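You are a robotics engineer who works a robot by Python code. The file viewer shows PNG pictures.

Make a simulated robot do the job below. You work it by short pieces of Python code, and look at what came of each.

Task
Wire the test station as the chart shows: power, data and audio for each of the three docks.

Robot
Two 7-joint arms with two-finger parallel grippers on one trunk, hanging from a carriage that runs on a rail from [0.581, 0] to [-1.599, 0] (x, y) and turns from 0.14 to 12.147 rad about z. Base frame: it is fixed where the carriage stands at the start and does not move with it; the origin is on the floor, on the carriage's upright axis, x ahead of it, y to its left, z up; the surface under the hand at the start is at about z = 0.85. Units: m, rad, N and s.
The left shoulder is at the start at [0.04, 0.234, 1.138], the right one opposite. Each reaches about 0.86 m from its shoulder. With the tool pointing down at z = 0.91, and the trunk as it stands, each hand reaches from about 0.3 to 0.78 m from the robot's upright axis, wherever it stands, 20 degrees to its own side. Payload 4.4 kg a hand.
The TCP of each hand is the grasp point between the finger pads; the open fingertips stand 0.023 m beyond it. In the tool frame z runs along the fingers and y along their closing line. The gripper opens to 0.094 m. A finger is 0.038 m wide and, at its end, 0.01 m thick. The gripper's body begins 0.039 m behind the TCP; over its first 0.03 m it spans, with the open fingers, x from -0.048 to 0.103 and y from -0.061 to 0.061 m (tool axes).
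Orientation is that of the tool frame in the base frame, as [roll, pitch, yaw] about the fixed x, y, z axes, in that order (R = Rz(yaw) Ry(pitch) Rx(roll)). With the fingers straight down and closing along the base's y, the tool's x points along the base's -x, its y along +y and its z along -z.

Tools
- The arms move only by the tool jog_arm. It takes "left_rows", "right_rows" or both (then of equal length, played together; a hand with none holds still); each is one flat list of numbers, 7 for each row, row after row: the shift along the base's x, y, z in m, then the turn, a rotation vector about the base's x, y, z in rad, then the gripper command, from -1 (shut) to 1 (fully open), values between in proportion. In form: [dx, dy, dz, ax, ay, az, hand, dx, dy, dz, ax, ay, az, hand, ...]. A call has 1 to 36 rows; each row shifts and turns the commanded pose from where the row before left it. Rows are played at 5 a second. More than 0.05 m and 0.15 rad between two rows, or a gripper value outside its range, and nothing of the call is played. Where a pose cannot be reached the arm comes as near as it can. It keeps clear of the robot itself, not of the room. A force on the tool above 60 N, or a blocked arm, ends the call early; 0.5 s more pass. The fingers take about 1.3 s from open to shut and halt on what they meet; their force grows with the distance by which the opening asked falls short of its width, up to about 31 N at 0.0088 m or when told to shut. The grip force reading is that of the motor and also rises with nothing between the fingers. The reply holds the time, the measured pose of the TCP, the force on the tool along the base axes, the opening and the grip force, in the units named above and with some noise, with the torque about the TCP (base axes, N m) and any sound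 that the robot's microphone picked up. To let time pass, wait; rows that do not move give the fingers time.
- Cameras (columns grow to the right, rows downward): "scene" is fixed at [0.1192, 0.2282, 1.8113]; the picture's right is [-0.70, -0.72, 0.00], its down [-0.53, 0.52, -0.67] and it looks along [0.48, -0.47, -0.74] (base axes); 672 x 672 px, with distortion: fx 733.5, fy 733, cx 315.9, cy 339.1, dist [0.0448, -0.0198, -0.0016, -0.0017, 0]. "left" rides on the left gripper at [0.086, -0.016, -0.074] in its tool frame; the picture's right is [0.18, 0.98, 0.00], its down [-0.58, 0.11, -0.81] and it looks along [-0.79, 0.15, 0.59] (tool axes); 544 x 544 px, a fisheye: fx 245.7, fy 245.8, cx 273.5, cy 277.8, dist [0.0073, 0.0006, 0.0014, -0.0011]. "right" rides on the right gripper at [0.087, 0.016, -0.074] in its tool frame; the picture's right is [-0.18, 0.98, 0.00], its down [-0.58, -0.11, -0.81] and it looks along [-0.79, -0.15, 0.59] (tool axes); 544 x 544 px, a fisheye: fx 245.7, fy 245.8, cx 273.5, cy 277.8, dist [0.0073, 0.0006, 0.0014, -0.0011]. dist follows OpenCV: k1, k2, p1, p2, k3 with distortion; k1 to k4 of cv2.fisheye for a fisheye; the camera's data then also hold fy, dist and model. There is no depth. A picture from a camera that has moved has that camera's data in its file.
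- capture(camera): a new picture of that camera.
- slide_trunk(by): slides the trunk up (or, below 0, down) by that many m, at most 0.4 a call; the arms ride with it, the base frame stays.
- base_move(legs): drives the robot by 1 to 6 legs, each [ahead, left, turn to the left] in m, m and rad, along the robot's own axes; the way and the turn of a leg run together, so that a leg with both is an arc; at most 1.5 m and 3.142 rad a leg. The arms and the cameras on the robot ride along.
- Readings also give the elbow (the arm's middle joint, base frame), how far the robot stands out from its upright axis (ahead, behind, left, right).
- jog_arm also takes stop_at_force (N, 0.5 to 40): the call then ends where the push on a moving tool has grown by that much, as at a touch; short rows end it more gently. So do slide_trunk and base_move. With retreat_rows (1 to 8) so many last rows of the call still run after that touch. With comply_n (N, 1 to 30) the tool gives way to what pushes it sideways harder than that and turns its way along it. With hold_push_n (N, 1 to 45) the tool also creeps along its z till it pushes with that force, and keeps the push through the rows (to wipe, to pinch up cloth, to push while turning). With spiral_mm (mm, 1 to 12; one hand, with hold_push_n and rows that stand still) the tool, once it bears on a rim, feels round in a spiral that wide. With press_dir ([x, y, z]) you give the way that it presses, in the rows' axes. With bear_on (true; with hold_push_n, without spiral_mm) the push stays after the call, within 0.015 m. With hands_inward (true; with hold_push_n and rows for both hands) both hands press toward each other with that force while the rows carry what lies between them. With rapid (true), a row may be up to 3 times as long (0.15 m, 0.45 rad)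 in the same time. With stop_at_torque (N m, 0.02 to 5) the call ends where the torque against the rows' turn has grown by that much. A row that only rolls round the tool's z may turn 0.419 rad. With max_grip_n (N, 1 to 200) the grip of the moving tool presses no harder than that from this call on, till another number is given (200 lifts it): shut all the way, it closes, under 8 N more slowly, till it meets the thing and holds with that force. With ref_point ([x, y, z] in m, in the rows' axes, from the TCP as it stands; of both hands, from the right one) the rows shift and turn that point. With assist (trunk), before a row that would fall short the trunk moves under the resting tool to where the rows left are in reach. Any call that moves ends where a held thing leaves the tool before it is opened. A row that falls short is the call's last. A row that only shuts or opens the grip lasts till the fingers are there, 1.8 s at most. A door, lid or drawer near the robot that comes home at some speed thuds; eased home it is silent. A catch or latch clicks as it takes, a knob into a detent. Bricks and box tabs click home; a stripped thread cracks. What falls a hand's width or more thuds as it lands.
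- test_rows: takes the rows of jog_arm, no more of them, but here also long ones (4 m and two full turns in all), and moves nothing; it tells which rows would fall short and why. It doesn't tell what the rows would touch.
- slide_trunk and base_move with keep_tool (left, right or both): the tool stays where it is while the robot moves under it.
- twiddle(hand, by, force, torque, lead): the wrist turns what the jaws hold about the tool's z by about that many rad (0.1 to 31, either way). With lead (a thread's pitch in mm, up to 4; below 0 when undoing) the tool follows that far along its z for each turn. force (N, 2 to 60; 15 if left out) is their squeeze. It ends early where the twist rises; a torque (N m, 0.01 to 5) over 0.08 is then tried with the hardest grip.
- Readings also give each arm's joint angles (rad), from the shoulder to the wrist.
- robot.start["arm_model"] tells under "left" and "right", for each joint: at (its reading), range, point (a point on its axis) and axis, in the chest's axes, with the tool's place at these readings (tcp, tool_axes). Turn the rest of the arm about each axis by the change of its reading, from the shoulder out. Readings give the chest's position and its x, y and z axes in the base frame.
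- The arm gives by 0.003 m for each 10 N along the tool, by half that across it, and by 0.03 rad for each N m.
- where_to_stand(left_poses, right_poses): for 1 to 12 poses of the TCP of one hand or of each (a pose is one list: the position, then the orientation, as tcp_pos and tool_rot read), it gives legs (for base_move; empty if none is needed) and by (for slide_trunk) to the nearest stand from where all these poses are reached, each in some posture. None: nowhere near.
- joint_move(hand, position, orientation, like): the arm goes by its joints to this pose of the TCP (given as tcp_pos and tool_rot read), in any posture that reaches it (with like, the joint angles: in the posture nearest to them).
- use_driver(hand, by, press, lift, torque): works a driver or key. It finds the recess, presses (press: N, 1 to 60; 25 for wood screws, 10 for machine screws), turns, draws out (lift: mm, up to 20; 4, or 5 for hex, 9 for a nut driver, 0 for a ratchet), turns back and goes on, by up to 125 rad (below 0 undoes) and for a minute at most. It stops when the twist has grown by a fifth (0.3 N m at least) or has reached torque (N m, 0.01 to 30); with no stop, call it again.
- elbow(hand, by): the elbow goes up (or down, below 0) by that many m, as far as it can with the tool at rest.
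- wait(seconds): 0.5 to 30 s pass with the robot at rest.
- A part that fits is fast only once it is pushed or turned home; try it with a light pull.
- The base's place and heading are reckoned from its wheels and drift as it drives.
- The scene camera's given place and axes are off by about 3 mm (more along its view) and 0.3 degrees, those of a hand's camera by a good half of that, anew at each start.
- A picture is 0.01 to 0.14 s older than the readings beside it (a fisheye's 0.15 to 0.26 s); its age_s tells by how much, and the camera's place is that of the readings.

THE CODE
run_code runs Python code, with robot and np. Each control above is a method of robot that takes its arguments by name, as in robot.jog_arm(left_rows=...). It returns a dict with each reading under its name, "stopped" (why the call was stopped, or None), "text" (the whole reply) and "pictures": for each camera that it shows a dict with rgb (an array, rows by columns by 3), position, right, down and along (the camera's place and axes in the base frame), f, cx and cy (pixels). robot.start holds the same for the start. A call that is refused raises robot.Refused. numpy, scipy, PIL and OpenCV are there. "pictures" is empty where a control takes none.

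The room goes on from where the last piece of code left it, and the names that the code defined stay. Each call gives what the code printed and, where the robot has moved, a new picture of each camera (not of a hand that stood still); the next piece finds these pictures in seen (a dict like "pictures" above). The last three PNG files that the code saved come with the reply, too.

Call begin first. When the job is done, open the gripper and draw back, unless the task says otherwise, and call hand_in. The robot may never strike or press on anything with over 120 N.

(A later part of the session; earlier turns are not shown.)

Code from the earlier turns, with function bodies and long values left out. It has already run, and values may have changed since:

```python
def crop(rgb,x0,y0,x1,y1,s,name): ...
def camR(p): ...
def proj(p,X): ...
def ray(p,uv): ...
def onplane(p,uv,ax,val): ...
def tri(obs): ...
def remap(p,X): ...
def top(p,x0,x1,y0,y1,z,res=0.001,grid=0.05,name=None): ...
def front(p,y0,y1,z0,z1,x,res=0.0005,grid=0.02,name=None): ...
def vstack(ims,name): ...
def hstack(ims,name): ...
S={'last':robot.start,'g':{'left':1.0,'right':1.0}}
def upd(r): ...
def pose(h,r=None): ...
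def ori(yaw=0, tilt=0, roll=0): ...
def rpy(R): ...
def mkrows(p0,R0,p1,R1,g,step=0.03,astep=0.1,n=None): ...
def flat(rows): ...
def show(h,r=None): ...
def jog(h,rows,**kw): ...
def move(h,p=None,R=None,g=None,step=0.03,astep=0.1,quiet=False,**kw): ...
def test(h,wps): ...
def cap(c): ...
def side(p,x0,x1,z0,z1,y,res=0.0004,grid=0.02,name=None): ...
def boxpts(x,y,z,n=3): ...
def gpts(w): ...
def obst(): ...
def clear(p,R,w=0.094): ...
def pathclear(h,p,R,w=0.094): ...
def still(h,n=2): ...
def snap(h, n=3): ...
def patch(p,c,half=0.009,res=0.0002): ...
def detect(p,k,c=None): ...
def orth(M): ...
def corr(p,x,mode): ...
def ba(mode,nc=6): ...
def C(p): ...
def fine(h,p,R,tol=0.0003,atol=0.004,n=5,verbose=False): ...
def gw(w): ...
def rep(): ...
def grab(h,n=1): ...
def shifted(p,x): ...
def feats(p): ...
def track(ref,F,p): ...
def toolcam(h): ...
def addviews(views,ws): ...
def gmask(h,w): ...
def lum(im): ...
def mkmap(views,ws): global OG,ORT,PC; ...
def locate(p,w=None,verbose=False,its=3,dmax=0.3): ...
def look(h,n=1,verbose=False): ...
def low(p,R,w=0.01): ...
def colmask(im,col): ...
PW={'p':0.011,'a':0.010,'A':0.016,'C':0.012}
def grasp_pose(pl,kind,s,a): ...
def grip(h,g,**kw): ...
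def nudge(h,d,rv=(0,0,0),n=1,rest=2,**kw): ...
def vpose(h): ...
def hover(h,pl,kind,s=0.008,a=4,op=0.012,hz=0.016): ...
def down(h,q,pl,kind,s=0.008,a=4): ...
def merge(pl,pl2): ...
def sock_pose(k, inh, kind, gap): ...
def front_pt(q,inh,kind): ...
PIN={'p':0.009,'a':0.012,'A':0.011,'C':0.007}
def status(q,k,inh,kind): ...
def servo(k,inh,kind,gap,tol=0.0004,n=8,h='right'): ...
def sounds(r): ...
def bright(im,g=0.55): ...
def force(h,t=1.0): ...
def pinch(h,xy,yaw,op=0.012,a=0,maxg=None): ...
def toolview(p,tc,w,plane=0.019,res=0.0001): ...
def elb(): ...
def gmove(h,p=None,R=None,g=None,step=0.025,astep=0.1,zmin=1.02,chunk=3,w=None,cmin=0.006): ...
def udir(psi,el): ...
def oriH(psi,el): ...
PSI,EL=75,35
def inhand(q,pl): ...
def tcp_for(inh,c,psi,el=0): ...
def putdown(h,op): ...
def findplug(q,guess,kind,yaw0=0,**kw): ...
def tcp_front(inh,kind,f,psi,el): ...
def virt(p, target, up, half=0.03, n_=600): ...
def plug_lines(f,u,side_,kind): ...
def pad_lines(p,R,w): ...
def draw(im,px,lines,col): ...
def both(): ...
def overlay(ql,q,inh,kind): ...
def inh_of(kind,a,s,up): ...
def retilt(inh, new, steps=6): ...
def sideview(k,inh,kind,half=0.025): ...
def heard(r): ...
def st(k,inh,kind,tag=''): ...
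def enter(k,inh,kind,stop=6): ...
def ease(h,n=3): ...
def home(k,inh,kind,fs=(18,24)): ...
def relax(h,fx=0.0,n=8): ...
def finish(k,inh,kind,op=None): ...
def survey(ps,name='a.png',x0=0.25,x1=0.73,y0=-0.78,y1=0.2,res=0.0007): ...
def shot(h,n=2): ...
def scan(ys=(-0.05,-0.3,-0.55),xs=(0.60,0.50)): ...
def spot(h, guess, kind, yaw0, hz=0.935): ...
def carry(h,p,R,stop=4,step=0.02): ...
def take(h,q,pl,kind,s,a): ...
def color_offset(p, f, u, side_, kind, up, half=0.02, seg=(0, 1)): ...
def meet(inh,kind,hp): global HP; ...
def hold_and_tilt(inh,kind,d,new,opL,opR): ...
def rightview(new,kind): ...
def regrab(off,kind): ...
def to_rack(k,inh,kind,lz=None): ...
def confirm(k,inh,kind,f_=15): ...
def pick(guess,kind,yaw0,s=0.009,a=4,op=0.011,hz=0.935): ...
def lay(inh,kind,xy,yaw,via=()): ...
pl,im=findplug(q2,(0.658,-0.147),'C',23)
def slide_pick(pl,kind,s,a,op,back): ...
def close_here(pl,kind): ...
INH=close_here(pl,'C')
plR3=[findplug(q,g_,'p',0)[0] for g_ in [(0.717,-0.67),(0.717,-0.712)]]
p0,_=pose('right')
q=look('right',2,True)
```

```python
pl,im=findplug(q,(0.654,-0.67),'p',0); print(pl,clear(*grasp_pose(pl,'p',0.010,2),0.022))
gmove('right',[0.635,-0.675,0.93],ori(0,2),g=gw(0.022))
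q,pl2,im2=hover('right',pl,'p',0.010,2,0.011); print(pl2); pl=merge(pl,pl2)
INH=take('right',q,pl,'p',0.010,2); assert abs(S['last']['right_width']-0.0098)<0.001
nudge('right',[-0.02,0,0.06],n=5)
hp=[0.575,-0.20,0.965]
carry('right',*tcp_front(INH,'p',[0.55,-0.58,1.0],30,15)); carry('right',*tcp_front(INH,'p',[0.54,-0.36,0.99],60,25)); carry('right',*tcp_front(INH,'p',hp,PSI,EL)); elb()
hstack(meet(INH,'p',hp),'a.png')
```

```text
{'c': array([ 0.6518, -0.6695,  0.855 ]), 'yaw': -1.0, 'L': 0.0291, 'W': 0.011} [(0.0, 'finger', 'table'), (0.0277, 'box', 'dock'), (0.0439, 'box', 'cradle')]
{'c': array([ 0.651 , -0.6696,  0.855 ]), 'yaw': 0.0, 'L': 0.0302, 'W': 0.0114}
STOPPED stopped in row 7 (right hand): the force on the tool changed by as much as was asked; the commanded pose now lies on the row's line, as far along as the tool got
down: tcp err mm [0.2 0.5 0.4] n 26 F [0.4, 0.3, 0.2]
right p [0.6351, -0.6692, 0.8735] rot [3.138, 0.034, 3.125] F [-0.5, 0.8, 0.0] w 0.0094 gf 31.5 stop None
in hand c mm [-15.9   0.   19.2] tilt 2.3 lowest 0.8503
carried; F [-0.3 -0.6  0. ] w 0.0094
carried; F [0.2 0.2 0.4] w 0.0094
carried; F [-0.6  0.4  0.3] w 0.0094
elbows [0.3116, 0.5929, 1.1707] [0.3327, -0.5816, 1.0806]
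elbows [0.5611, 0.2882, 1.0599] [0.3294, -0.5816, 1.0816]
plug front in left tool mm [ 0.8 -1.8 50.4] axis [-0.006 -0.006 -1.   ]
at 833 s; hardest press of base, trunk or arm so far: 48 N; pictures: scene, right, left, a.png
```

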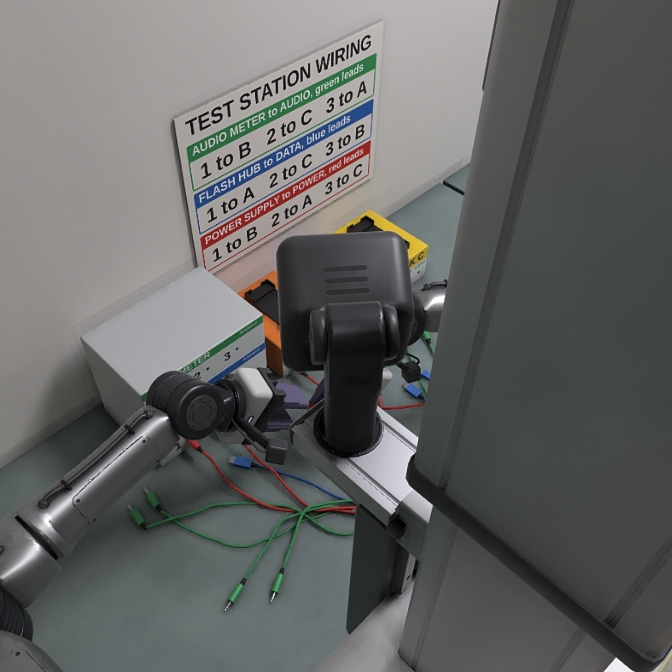

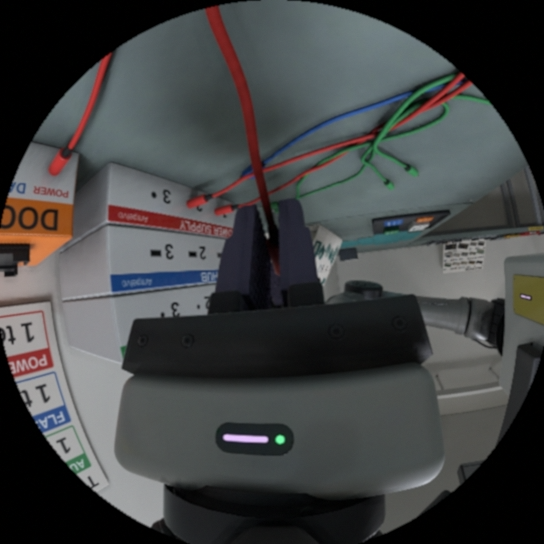

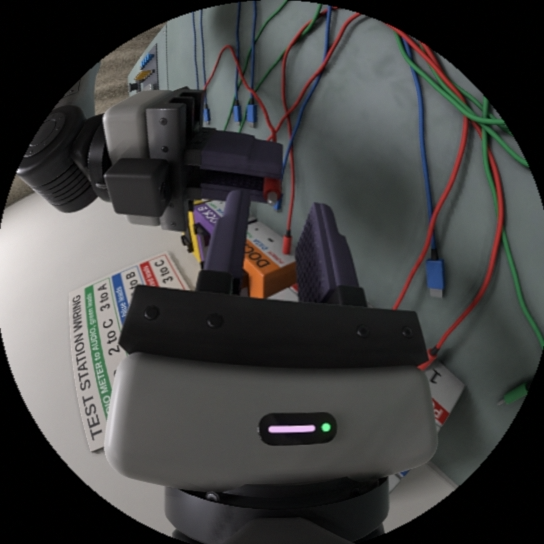

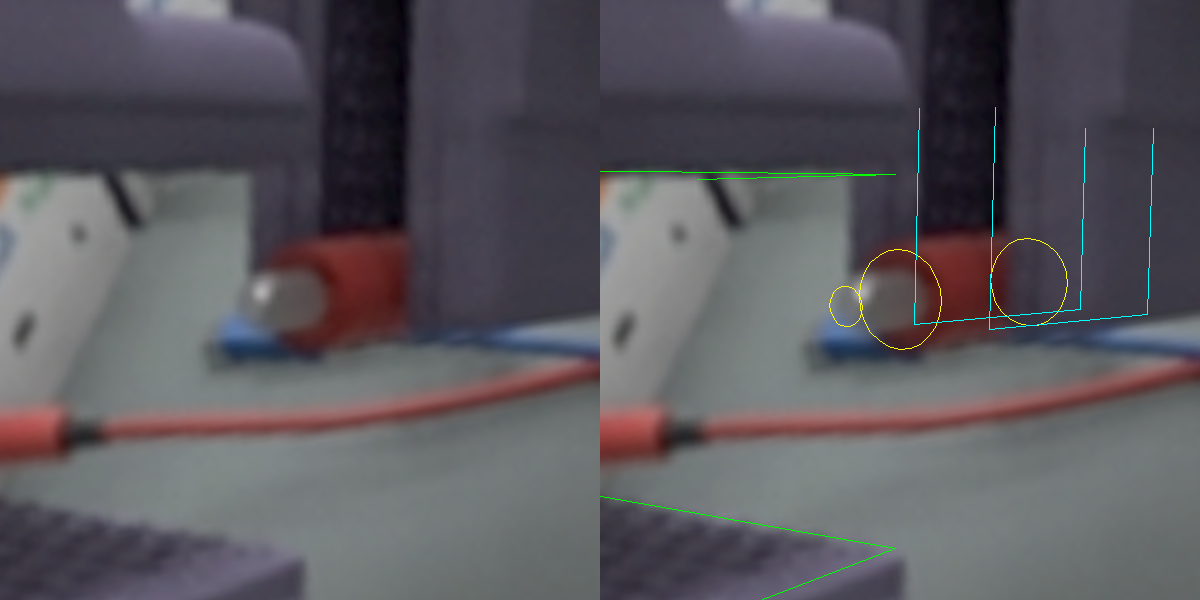

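```python
NEW=inh_of('p',21,0.0105,0.001)
o1=hold_and_tilt(INH,'p',[0,-0.002,0.035],NEW,0.022,0.026); elb()
off,im=rightview(NEW,'p'); hstack([o1,im],'b.png'); assert abs(off)<0.003
regrab(off,'p'); INH=inh_of('p',21,0.0110,0.001)
hstack(to_rack('p3',INH,'p'),'a.png')
```

```text
plug front in left tool mm [ 1.1  0.6 15.5] axis [ 0.     0.002 -1.   ]
left p [0.5783, -0.191, 0.9761] rot [-2.186, -0.004, 2.878] F [-0.2, -0.1, 0.0] w 0.0093 gf 31.2 stop None
right p [0.5648, -0.2365, 0.9651] rot [3.14, 0.653, -1.837] F [-0.5, 0.5, 0.4] w 0.0094 gf 30.7 stop None
left p [0.5782, -0.1912, 0.9761] rot [-2.186, -0.004, 2.878] F [0.6, 0.5, 0.3] w 0.0093 gf 30.6 stop None
elbows [0.5628, 0.2605, 1.0541] [0.2921, -0.5935, 1.0796]
plug lies -1.3 mm to the right
right p [0.5632, -0.2378, 0.9571] rot [3.139, 0.978, -1.835] F [0.4, -1.1, -0.1] w 0.0093 gf 31.4 stop None
[(0.0066, 'box', 'rack'), (0.0095, 'finger', 'table'), (0.01, 'finger', 'rack')]
elbow raised [0.4663, -0.4969, 1.0827]
carried; F [-0.8 -0.5 -0.1] w 0.0093
carried; F [-0.2  0.1 -0.1] w 0.0093
elbows [0.5313, 0.4108, 1.1301] [0.4636, -0.4906, 1.0754]
elbows [0.5519, 0.343, 1.0787] [0.4636, -0.4906, 1.0754]
  servo gap/dy/dz mm [35.51  0.37  0.51] rot mrad [1. 0. 1.] n 45
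  servo gap/dy/dz mm [16.18  1.09  0.43] rot mrad [1. 2. 1.] n 56
  servo gap/dy/dz mm [16.25 -0.44  0.33] rot mrad [1. 2. 1.] n 59
locate n 15 med px 0.10 tcp shift mm [0.3 0.5 1. ] rot mrad [-5.8  0.2  2. ]
locate n 59 med px 0.07 tcp shift mm [ 0.9  0.4 -0.6] rot mrad [-1.9 -0.1 -0.5]
status mm [16.2 -0.3  0.4]
at 873 s; hardest press of base, trunk or arm so far: 48 N; pictures: scene, right, left, b.png, a.png
```

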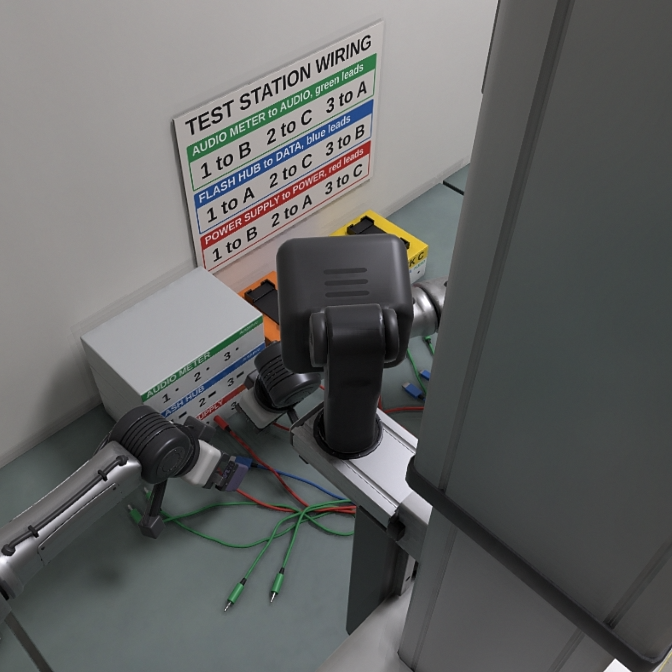

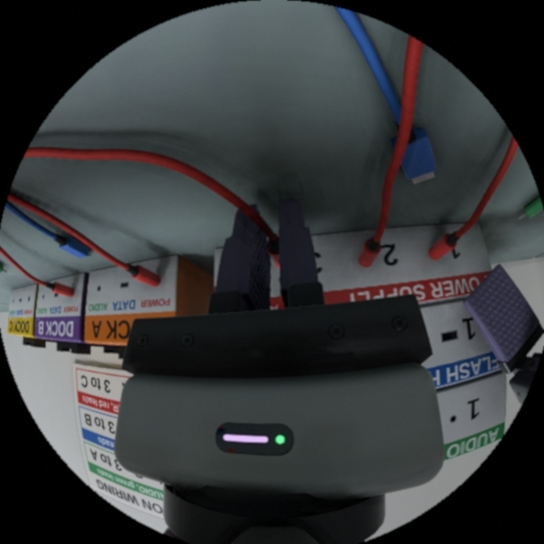

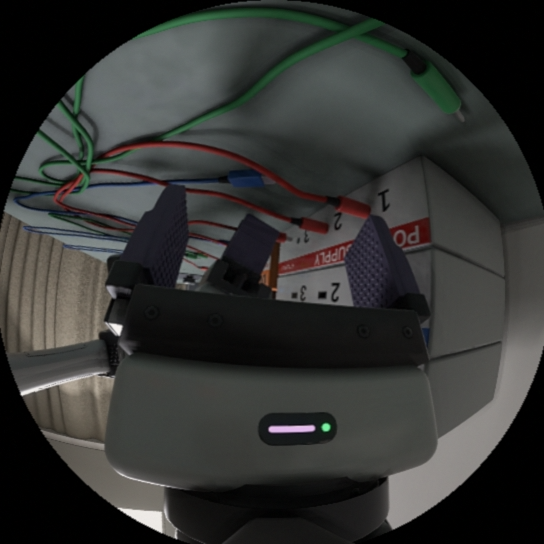

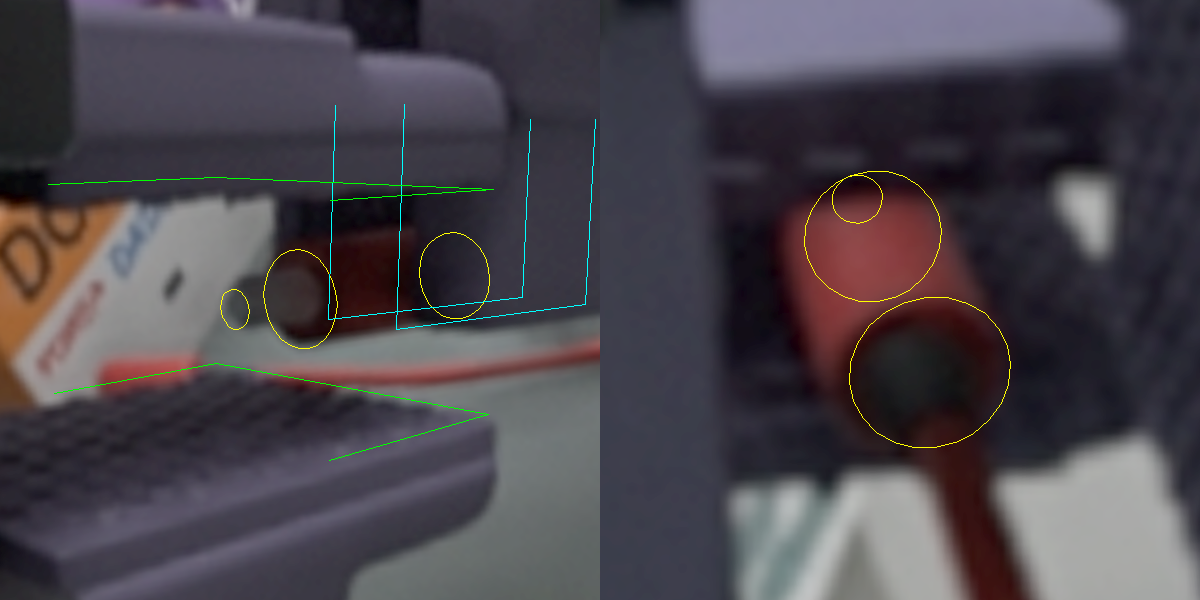

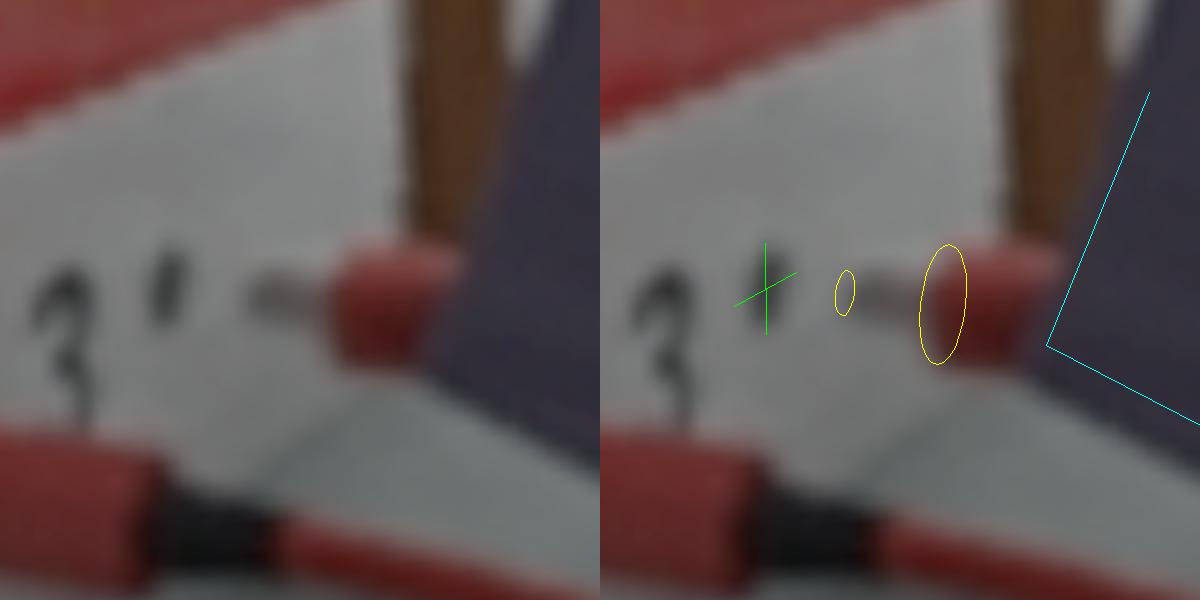

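```python
def spiral(k,inh,kind,f_=12,mm=2):
    r=jog('right',[[0,0,0,0,0,0,-1]]*5,hold_push_n=f_,spiral_mm=mm,press_dir=[1,0,0]); print([s_ for s_ in sounds(r) if 'went' in s_ or 'heard' in s_]); return st(k,inh,kind,'spiral'),heard(r)
def plug_in(k,inh,kind,fs=(10,18,24)):
    e,hs=enter(k,inh,kind)
    if not hs and e[0]>PIN[kind]-0.0018: e,hs=spiral(k,inh,kind)
    if not hs and e[0]<PIN[kind]-0.0018: e,hs=home(k,inh,kind,fs)
    elif hs: e=confirm(k,inh,kind)
    return bool(hs) and abs(e[0])<0.0022
INH=inh_of('p',21,0.0102,0.0008)
ok=plug_in('p3',INH,'p'); print(ok)
if ok:
    finish('p3',INH,'p'); gmove('left',[0.56,0.15,1.06],ori(-40,10))
    SV=scan(ys=(-0.35,-0.62),xs=(0.62,0.51)); survey(SV,x0=0.3,y0=-0.80,y1=-0.1,res=0.00065); elb()
```

```text
servo gap/dy/dz mm [17.04 -0.34  0.15] rot mrad [1. 2. 1.] n 59
  servo gap/dy/dz mm [10.47  0.34 -0.45] rot mrad [1. 2. 1.] n 62
  servo gap/dy/dz mm [10.55  0.24 -0.51] rot mrad [1. 2. 1.] n 62
  servo gap/dy/dz mm [11.28 -0.62  0.46] rot mrad [1. 2. 1.] n 62
  servo gap/dy/dz mm [10.54  0.34  0.42] rot mrad [1. 2. 1.] n 62
STOPPED stopped in row 9 (right hand): the force on the tool changed by as much as was asked; the commanded pose now lies on the row's line, as far along as the tool got
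[]
entered gap/dy/dz [ 5.8  0.1 -0.2] F [-0.6, -0.6, 0.0] n 64
10 []
pressed gap/dy/dz [ 5.2  0.1 -0.3] F [-9.0, -0.8, 1.4] n 64
18 ['heard: snap']
pressed gap/dy/dz [ 0.1  0.1 -0.3] F [-18.6, -0.1, 5.5] n 68
True
unloaded gap/dy/dz [ 0.1  0.1 -0.2] F [-0.9, 1.5, 0.5] n 68
pulled gap/dy/dz [ 0.1  0.1 -0. ] F [2.4, -1.2, -0.4] n 68
[]
['pA', 'p2', 'pB', 'p1', 'p3']
elbows [0.4734, 0.4863, 1.1882] [0.3168, -0.5911, 1.1307]
at 922 s; hardest press of base, trunk or arm so far: 48 N; pictures: scene, right, left, a.png
```

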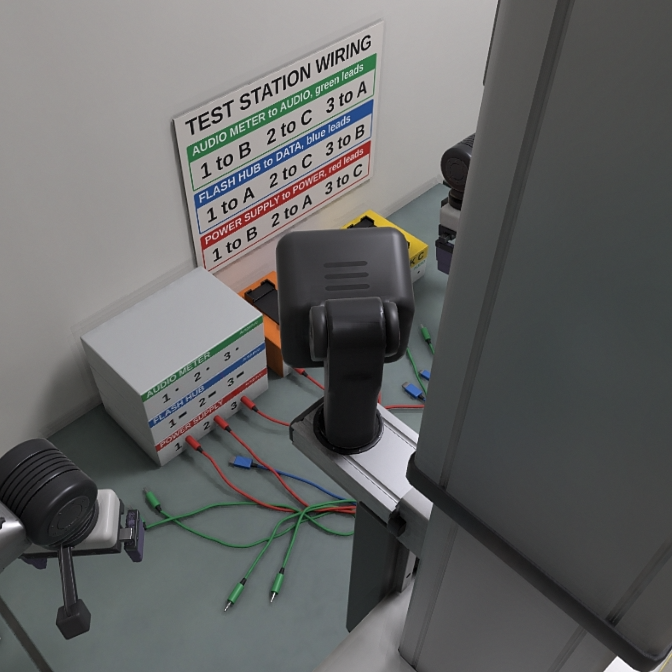

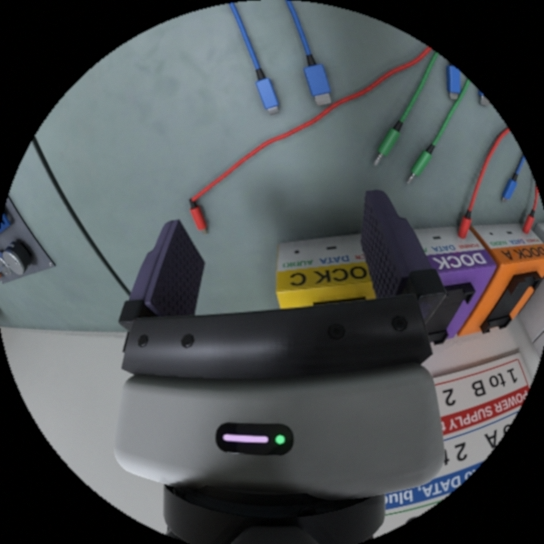

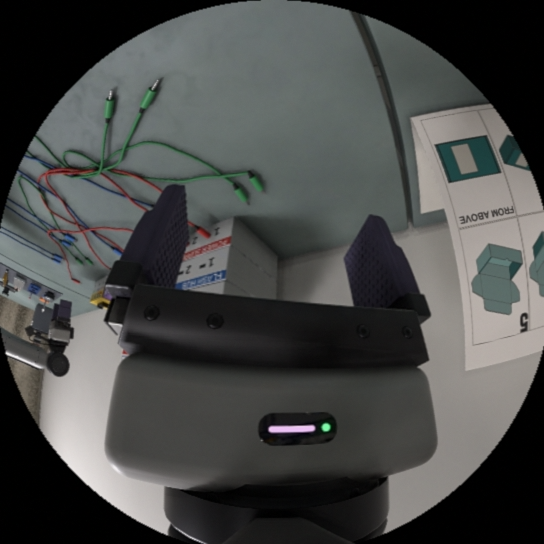

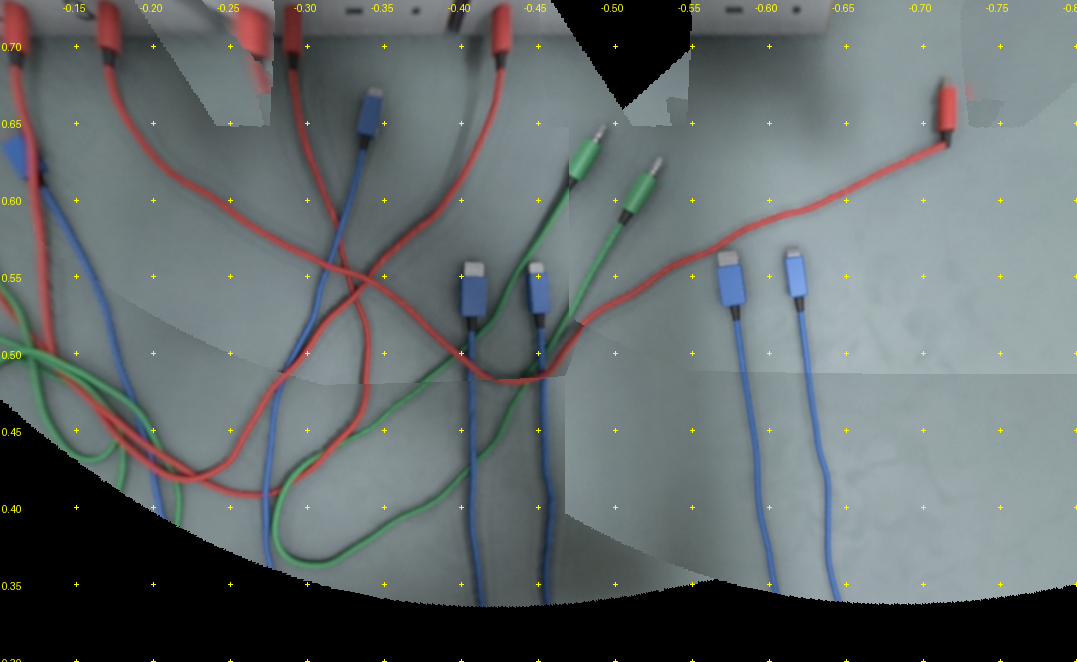

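```python
pl,im=spot('right',(0.658,-0.715),'p',0,hz=0.925); im.save('b.png')
q,pl2,im2=hover('right',pl,'p',-0.004,1,0.011); print(pl2); pl=merge(pl,pl2)
INH=take('right',q,pl,'p',-0.004,1); assert abs(S['last']['right_width']-0.0098)<0.001
nudge('right',[0,0,0.02],n=3)
c=np.array([0.64,-0.715,0.855])
carry('right',*tcp_for(INH,c+[0,0,0.02],-62)); move('right',*tcp_for(INH,c+[0,0,0.007],-62),step=0.005,quiet=True)
putdown('right',0.022); q=look('right',2); pl,im=findplug(q,c,'p',-62); print(pl,q.get('n')); im.save('a.png')
```

```text
{'c': array([ 0.6573, -0.7141,  0.855 ]), 'yaw': 0.0, 'L': 0.0288, 'W': 0.011} n 36
{'c': array([ 0.6565, -0.7144,  0.855 ]), 'yaw': 0.0, 'L': 0.0296, 'W': 0.0118}
STOPPED stopped in row 6 (right hand): the force on the tool changed by as much as was asked; the commanded pose now lies on the row's line, as far along as the tool got
down: tcp err mm [-0.8 -0.6  0.7] n 33 F [0.0, 0.4, 0.8]
right p [0.6546, -0.7157, 0.8725] rot [-3.14, 0.017, -3.141] F [-0.5, 0.2, 0.3] w 0.0097 gf 30.5 stop None
in hand c mm [-2.8  0.  18.3] tilt 1.2 lowest 0.8505
carried; F [-0.9 -0.8  0. ] w 0.0097
STOPPED stopped in row 9 (right hand): the force on the tool changed by as much as was asked; the commanded pose now lies on the row's line, as far along as the tool got
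locate: too few 0
{'c': array([ 0.6386, -0.7139,  0.855 ]), 'yaw': -63.4, 'L': 0.0301, 'W': 0.0121} 0
at 947 s; hardest press of base, trunk or arm so far: 48 N; pictures: scene, right, b.png, a.png
```

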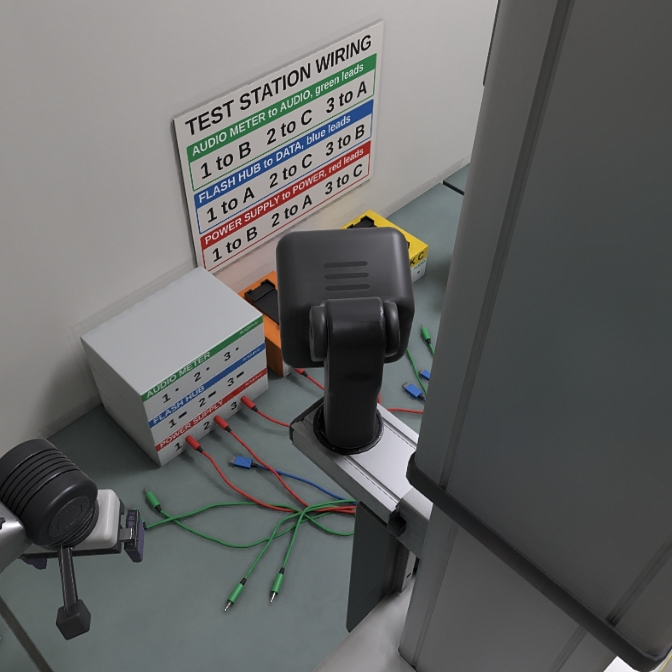

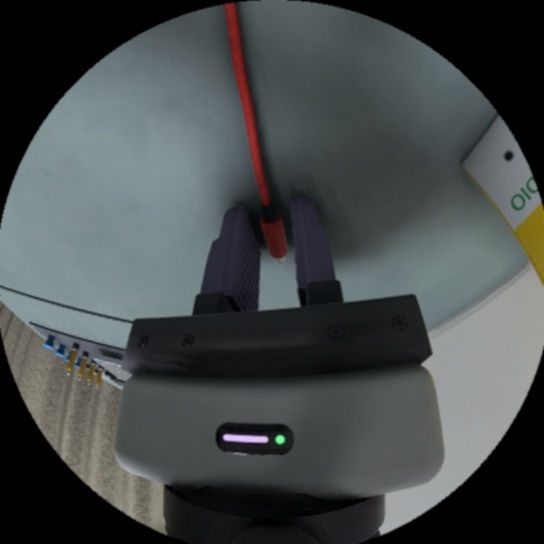

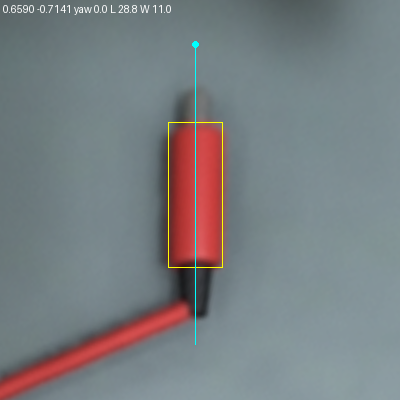

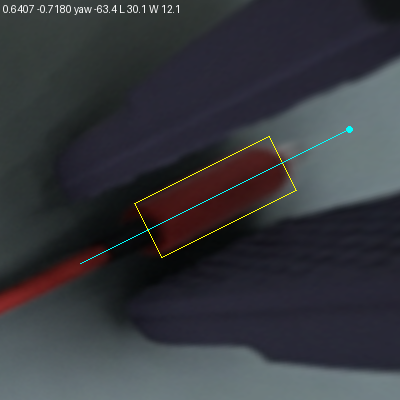

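```python
p,R=grasp_pose(pl,'p',0.009,4); move('right',p+[0,0,0.004],R,step=0.004,quiet=True); q=look('right',2)
pl2,im=findplug(q,pl['c'],'p',-62); print(pl2); pl=pl2
INH=take('right',q,pl,'p',0.009,4); assert abs(S['last']['right_width']-0.0098)<0.001
nudge('right',[0,0,0.06],n=5)
carry('right',*tcp_for(INH,[0.50,-0.66,0.925],-62)); carry('right',*tcp_for(INH,[0.47,-0.545,0.915],-10)); carry('right',*tcp_for(INH,[0.60,-0.543,0.885],0))
p,R=sock_pose('pC',INH,'p',0.03); carry('right',p+[0,0,0.003],R); elb()
ok=plug_in('pC',INH,'p'); print(ok)
if ok:
    finish('pC',INH,'p')
    SV=scan(ys=(-0.55,-0.33),xs=(0.62,0.51)); survey(SV,x0=0.3,y0=-0.75,y1=-0.1,res=0.00065); elb()
```

```text
locate: too few 1
{'c': array([ 0.6383, -0.7146,  0.855 ]), 'yaw': -63.4, 'L': 0.031, 'W': 0.0107}
STOPPED stopped in row 8 (right hand): the force on the tool changed by as much as was asked; the commanded pose now lies on the row's line, as far along as the tool got
locate: too few 1
down: tcp err mm [-0.1 -0.1 -0.2] n 0 F [0.3, 0.5, 0.3]
locate: too few 1
right p [0.6308, -0.6999, 0.8742] rot [3.136, 0.072, 2.033] F [-0.2, -0.9, 0.2] w 0.0096 gf 30.8 stop None
in hand c mm [-15.1   0.   20.3] tilt 4.1 lowest 0.8498
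carried; F [-0.2 -0.2 -0.6] w 0.0096
carried; F [-0.4  0.3 -0.8] w 0.0096
carried; F [ 0.1 -0.2 -0.4] w 0.0096
carried; F [-0.1 -0.1 -0.2] w 0.0096
elbows [0.4734, 0.4861, 1.193] [0.3181, -0.5867, 1.1017]
  servo gap/dy/dz mm [30.07  0.61  4.69] rot mrad [-3.  6. -1.] n 40
  servo gap/dy/dz mm [10.96 -1.23 -0.38] rot mrad [ 2. 11. -2.] n 33
  servo gap/dy/dz mm [9.83 0.15 0.73] rot mrad [ 2. 12. -2.] n 34
  servo gap/dy/dz mm [11.42  0.22  0.04] rot mrad [ 2. -1. -1.] n 34
STOPPED stopped in row 8 (right hand): the force on the tool changed by as much as was asked; the commanded pose now lies on the row's line, as far along as the tool got
[]
entered gap/dy/dz [6.4 0.2 0.2] F [-1.1, -3.4, -0.2] n 37
10 []
pressed gap/dy/dz [4.8 0.2 0.2] F [-10.9, -0.3, 3.5] n 38
18 ['heard: snap']
pressed gap/dy/dz [0.4 0.1 0.2] F [-19.1, 1.9, 5.1] n 41
True
unloaded gap/dy/dz [0.4 0.1 0.3] F [0.2, 0.4, -0.2] n 41
pulled gap/dy/dz [0.5 0.1 0.3] F [3.3, 0.2, -0.6] n 41
[]
['pA', 'p2', 'pB', 'p1', 'p3', 'pC']
elbows [0.4724, 0.4851, 1.1862] [0.401, -0.5427, 1.0847]
at 1027 s; hardest press of base, trunk or arm so far: 48 N; pictures: scene, right, a.png
```

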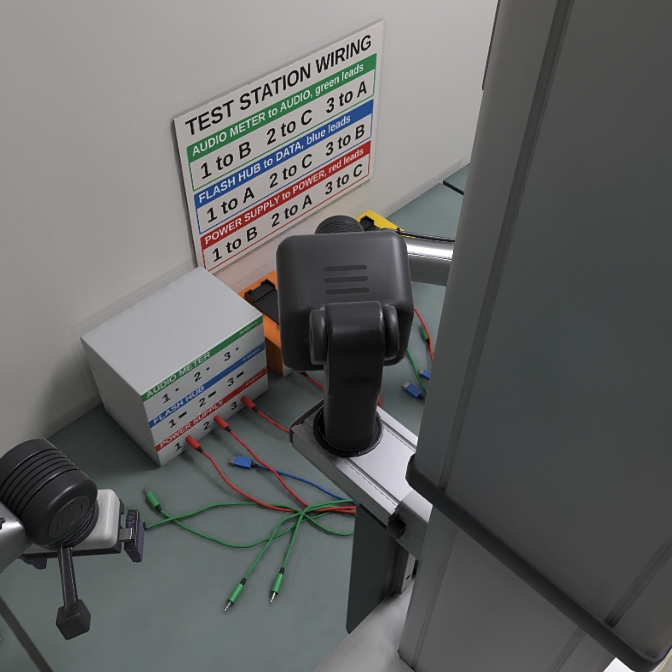

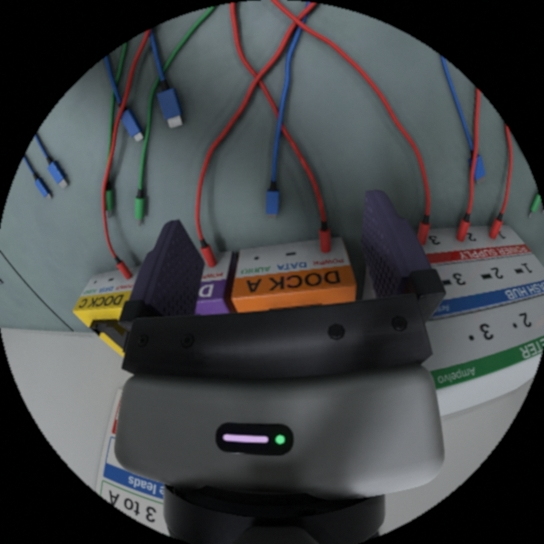

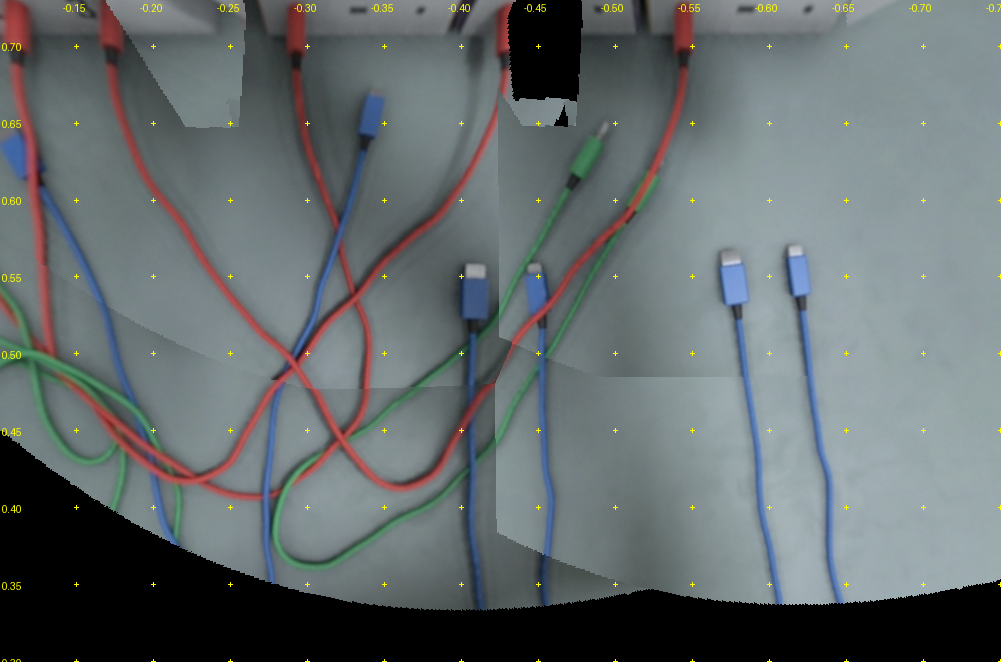

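```python
PW['C']=0.012
INH=pick((0.654,-0.341),'C',-10,s=0.008,a=4,hz=0.945)
nudge('right',[-0.005,0,0.017],n=3)
p,R=sock_pose('dA',INH,'C',0.025); print(clear(*sock_pose('dA',INH,'C',0.0),0.02)); carry('right',p,R)
gmove('left',[0.59,-0.08,1.02],ori(-80,35),step=0.04); gmove('left',[0.625,-0.195,0.955],ori(-80,30)); elb()
servo('dA',INH,'C',0.014,tol=0.001,n=3)
hstack(sideview('dA',INH,'C'),'a.png')
```

```text
{'c': array([ 0.6547, -0.3393,  0.8532]), 'yaw': -11.8, 'L': 0.0276, 'W': 0.0132} n 44
clear at grasp [(0.0, 'finger', 'table'), (0.0193, 'box', 'dock'), (0.0343, 'box', 'cradle')]
right p [0.6411, -0.336, 0.8926] rot [3.137, 0.068, 2.935] F [0.9, 0.7, 0.0] w 0.0233 gf 0.1 stop None
   err [ 0.0026 -0.0001  0.0023] 0.005
{'c': array([ 0.6533, -0.3393,  0.8532]), 'yaw': -13.5, 'L': 0.0272, 'W': 0.0124} 9
STOPPED stopped in row 6 (right hand): the force on the tool changed by as much as was asked; the commanded pose now lies on the row's line, as far along as the tool got
down: tcp err mm [1.9 0.1 0. ] n 6 F [0.2, 0.3, 0.3]
right p [0.6399, -0.3366, 0.8742] rot [-3.141, 0.076, 2.936] F [0.1, 0.4, 0.1] w 0.0109 gf 31.4 stop None
in hand c mm [-12.9   0.   22.1] tilt 4.5 lowest 0.8501
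[(-0.0012, 'box', 'cradle'), (0.0059, 'finger', 'dock'), (0.0076, 'body', 'dock')]
carried; F [-0.5  0.6 -0.3] w 0.0109
elbows [0.5702, 0.212, 1.0882] [0.3952, -0.5387, 1.0542]
  servo gap/dy/dz mm [25.91 -0.17  1.07] rot mrad [5. 3. 3.] n 38
  servo gap/dy/dz mm [13.56  0.63 -0.76] rot mrad [4. 5. 2.] n 45
locate n 27 med px 0.11 tcp shift mm [-0.5  0.1  0.5] rot mrad [-5.   0.7  3. ]
locate n 45 med px 0.08 tcp shift mm [ 0.5  1.2 -1.3] rot mrad [-0.4 -1.8 -0.5]
status mm [13.7  0.5 -0.8]
at 1048 s; hardest press of base, trunk or arm so far: 48 N; pictures: scene, right, left, b.png, a.png
```

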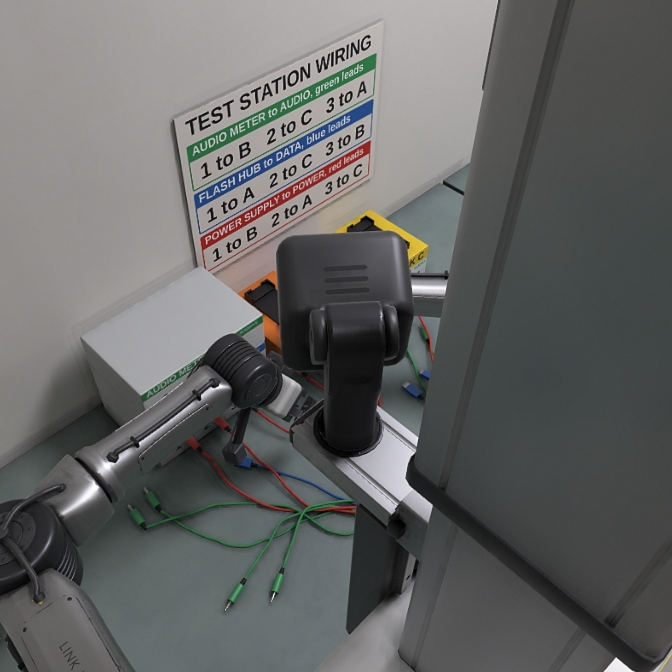

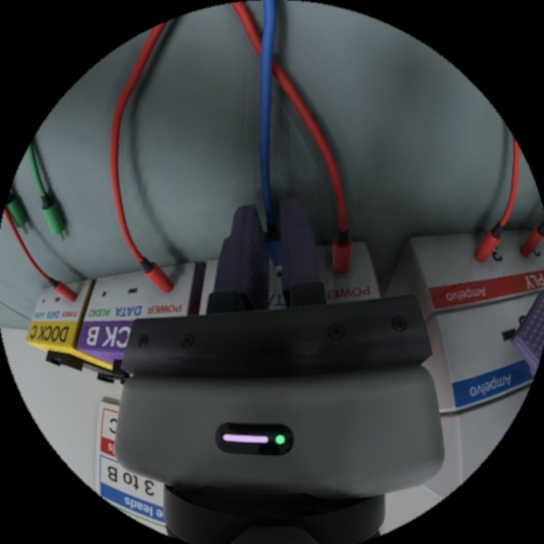

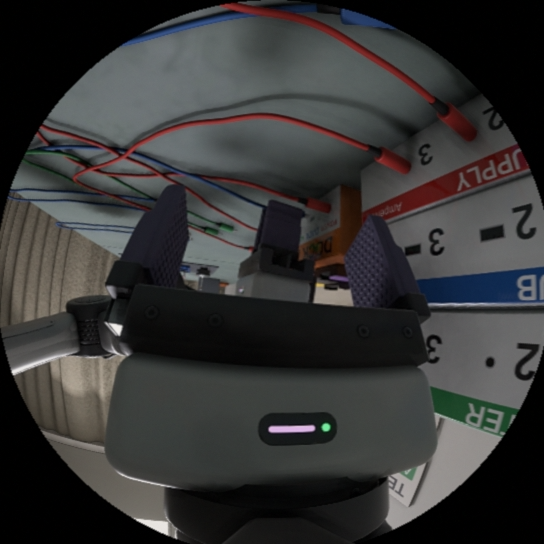

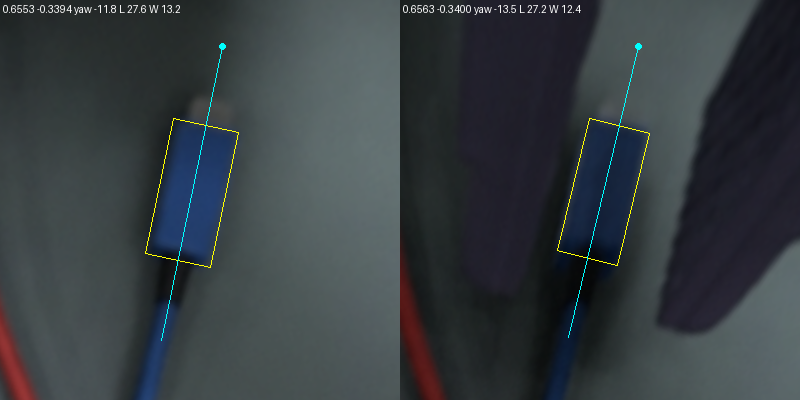

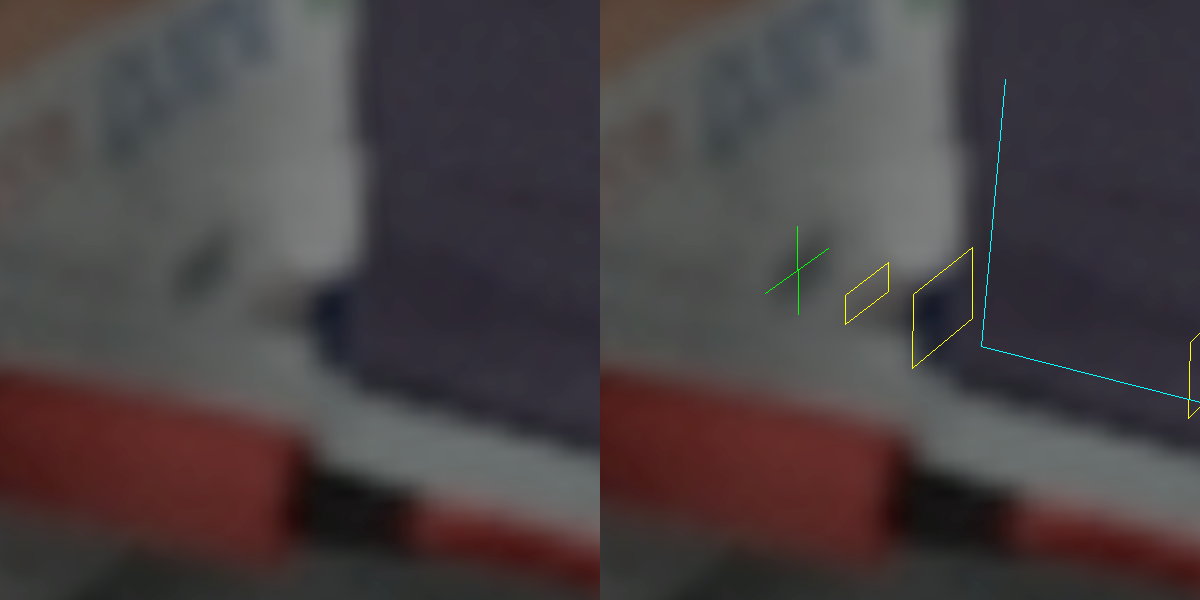

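```python
e,hs=enter('dA',INH,'C',stop=5); print(force('right'))
hstack(sideview('dA',INH,'C'),'a.png')
```

```text
servo gap/dy/dz mm [13.67  0.52 -0.81] rot mrad [4. 5. 2.] n 45
  servo gap/dy/dz mm [ 8.59 -0.38  0.52] rot mrad [4. 8. 2.] n 52
  servo gap/dy/dz mm [ 8.31 -0.14  0.47] rot mrad [-2.  5.  2.] n 51
  servo gap/dy/dz mm [8.7  0.17 0.44] rot mrad [-1.  4.  3.] n 52
STOPPED stopped in row 5 (right hand): the force on the tool changed by as much as was asked; the commanded pose now lies on the row's line, as far along as the tool got
[]
entered gap/dy/dz [6.7 0.4 0.5] F [-0.9, 1.0, 2.9] n 52
(array([-0.3,  1.7,  2.4]), array([ 0.02, -0.11,  0.01]))
locate n 23 med px 0.09 tcp shift mm [-0.5  0.1  0.6] rot mrad [-5.7 -0.2  2.5]
locate n 52 med px 0.07 tcp shift mm [-0.4  1.  -0. ] rot mrad [-3.3 -2.1  1.2]
status mm [6.7 0.4 0.5]
at 1056 s; hardest press of base, trunk or arm so far: 48 N; pictures: scene, right, a.png
```

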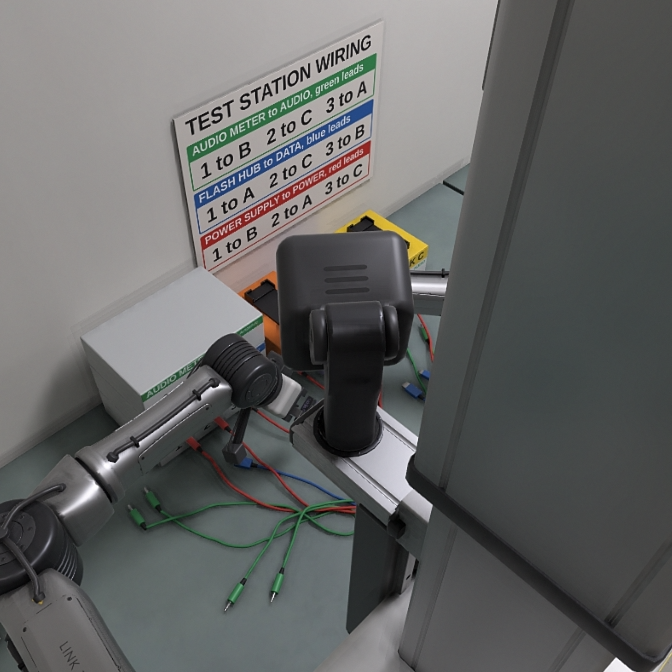

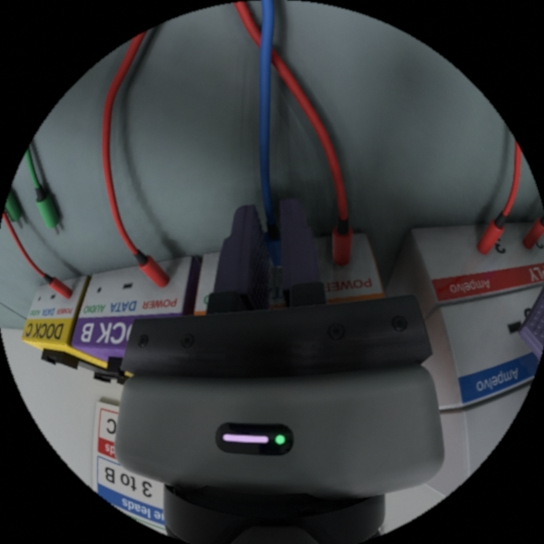

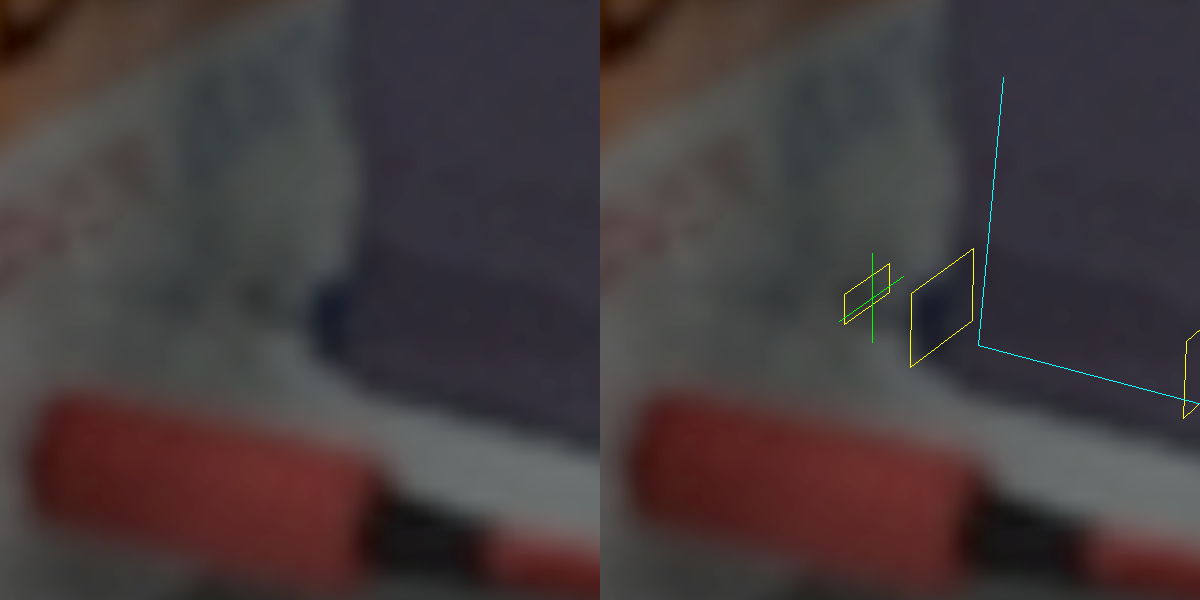

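```python
e,hs=home('dA',INH,'C',fs=(8,14,20)); print(force('right'))
hstack(sideview('dA',INH,'C'),'a.png')
```

```text
8 []
pressed gap/dy/dz [5.5 0.1 0.5] F [-6.6, 0.5, 4.9] n 51
14 ['heard: snap']
pressed gap/dy/dz [1.7 0.3 0.4] F [-10.0, 0.0, 1.0] n 53
(array([-9.1, -0.1,  1.5]), array([0.01, 0.15, 0.01]))
locate n 25 med px 0.08 tcp shift mm [-1.4  1.5  0.6] rot mrad [-4.9 -0.   4.3]
locate n 53 med px 0.08 tcp shift mm [-0.6 -0.   0.4] rot mrad [-1.3 -3.7 -0.9]
status mm [1.7 0.3 0.4]
at 1069 s; hardest press of base, trunk or arm so far: 48 N; pictures: scene, right, a.png
```

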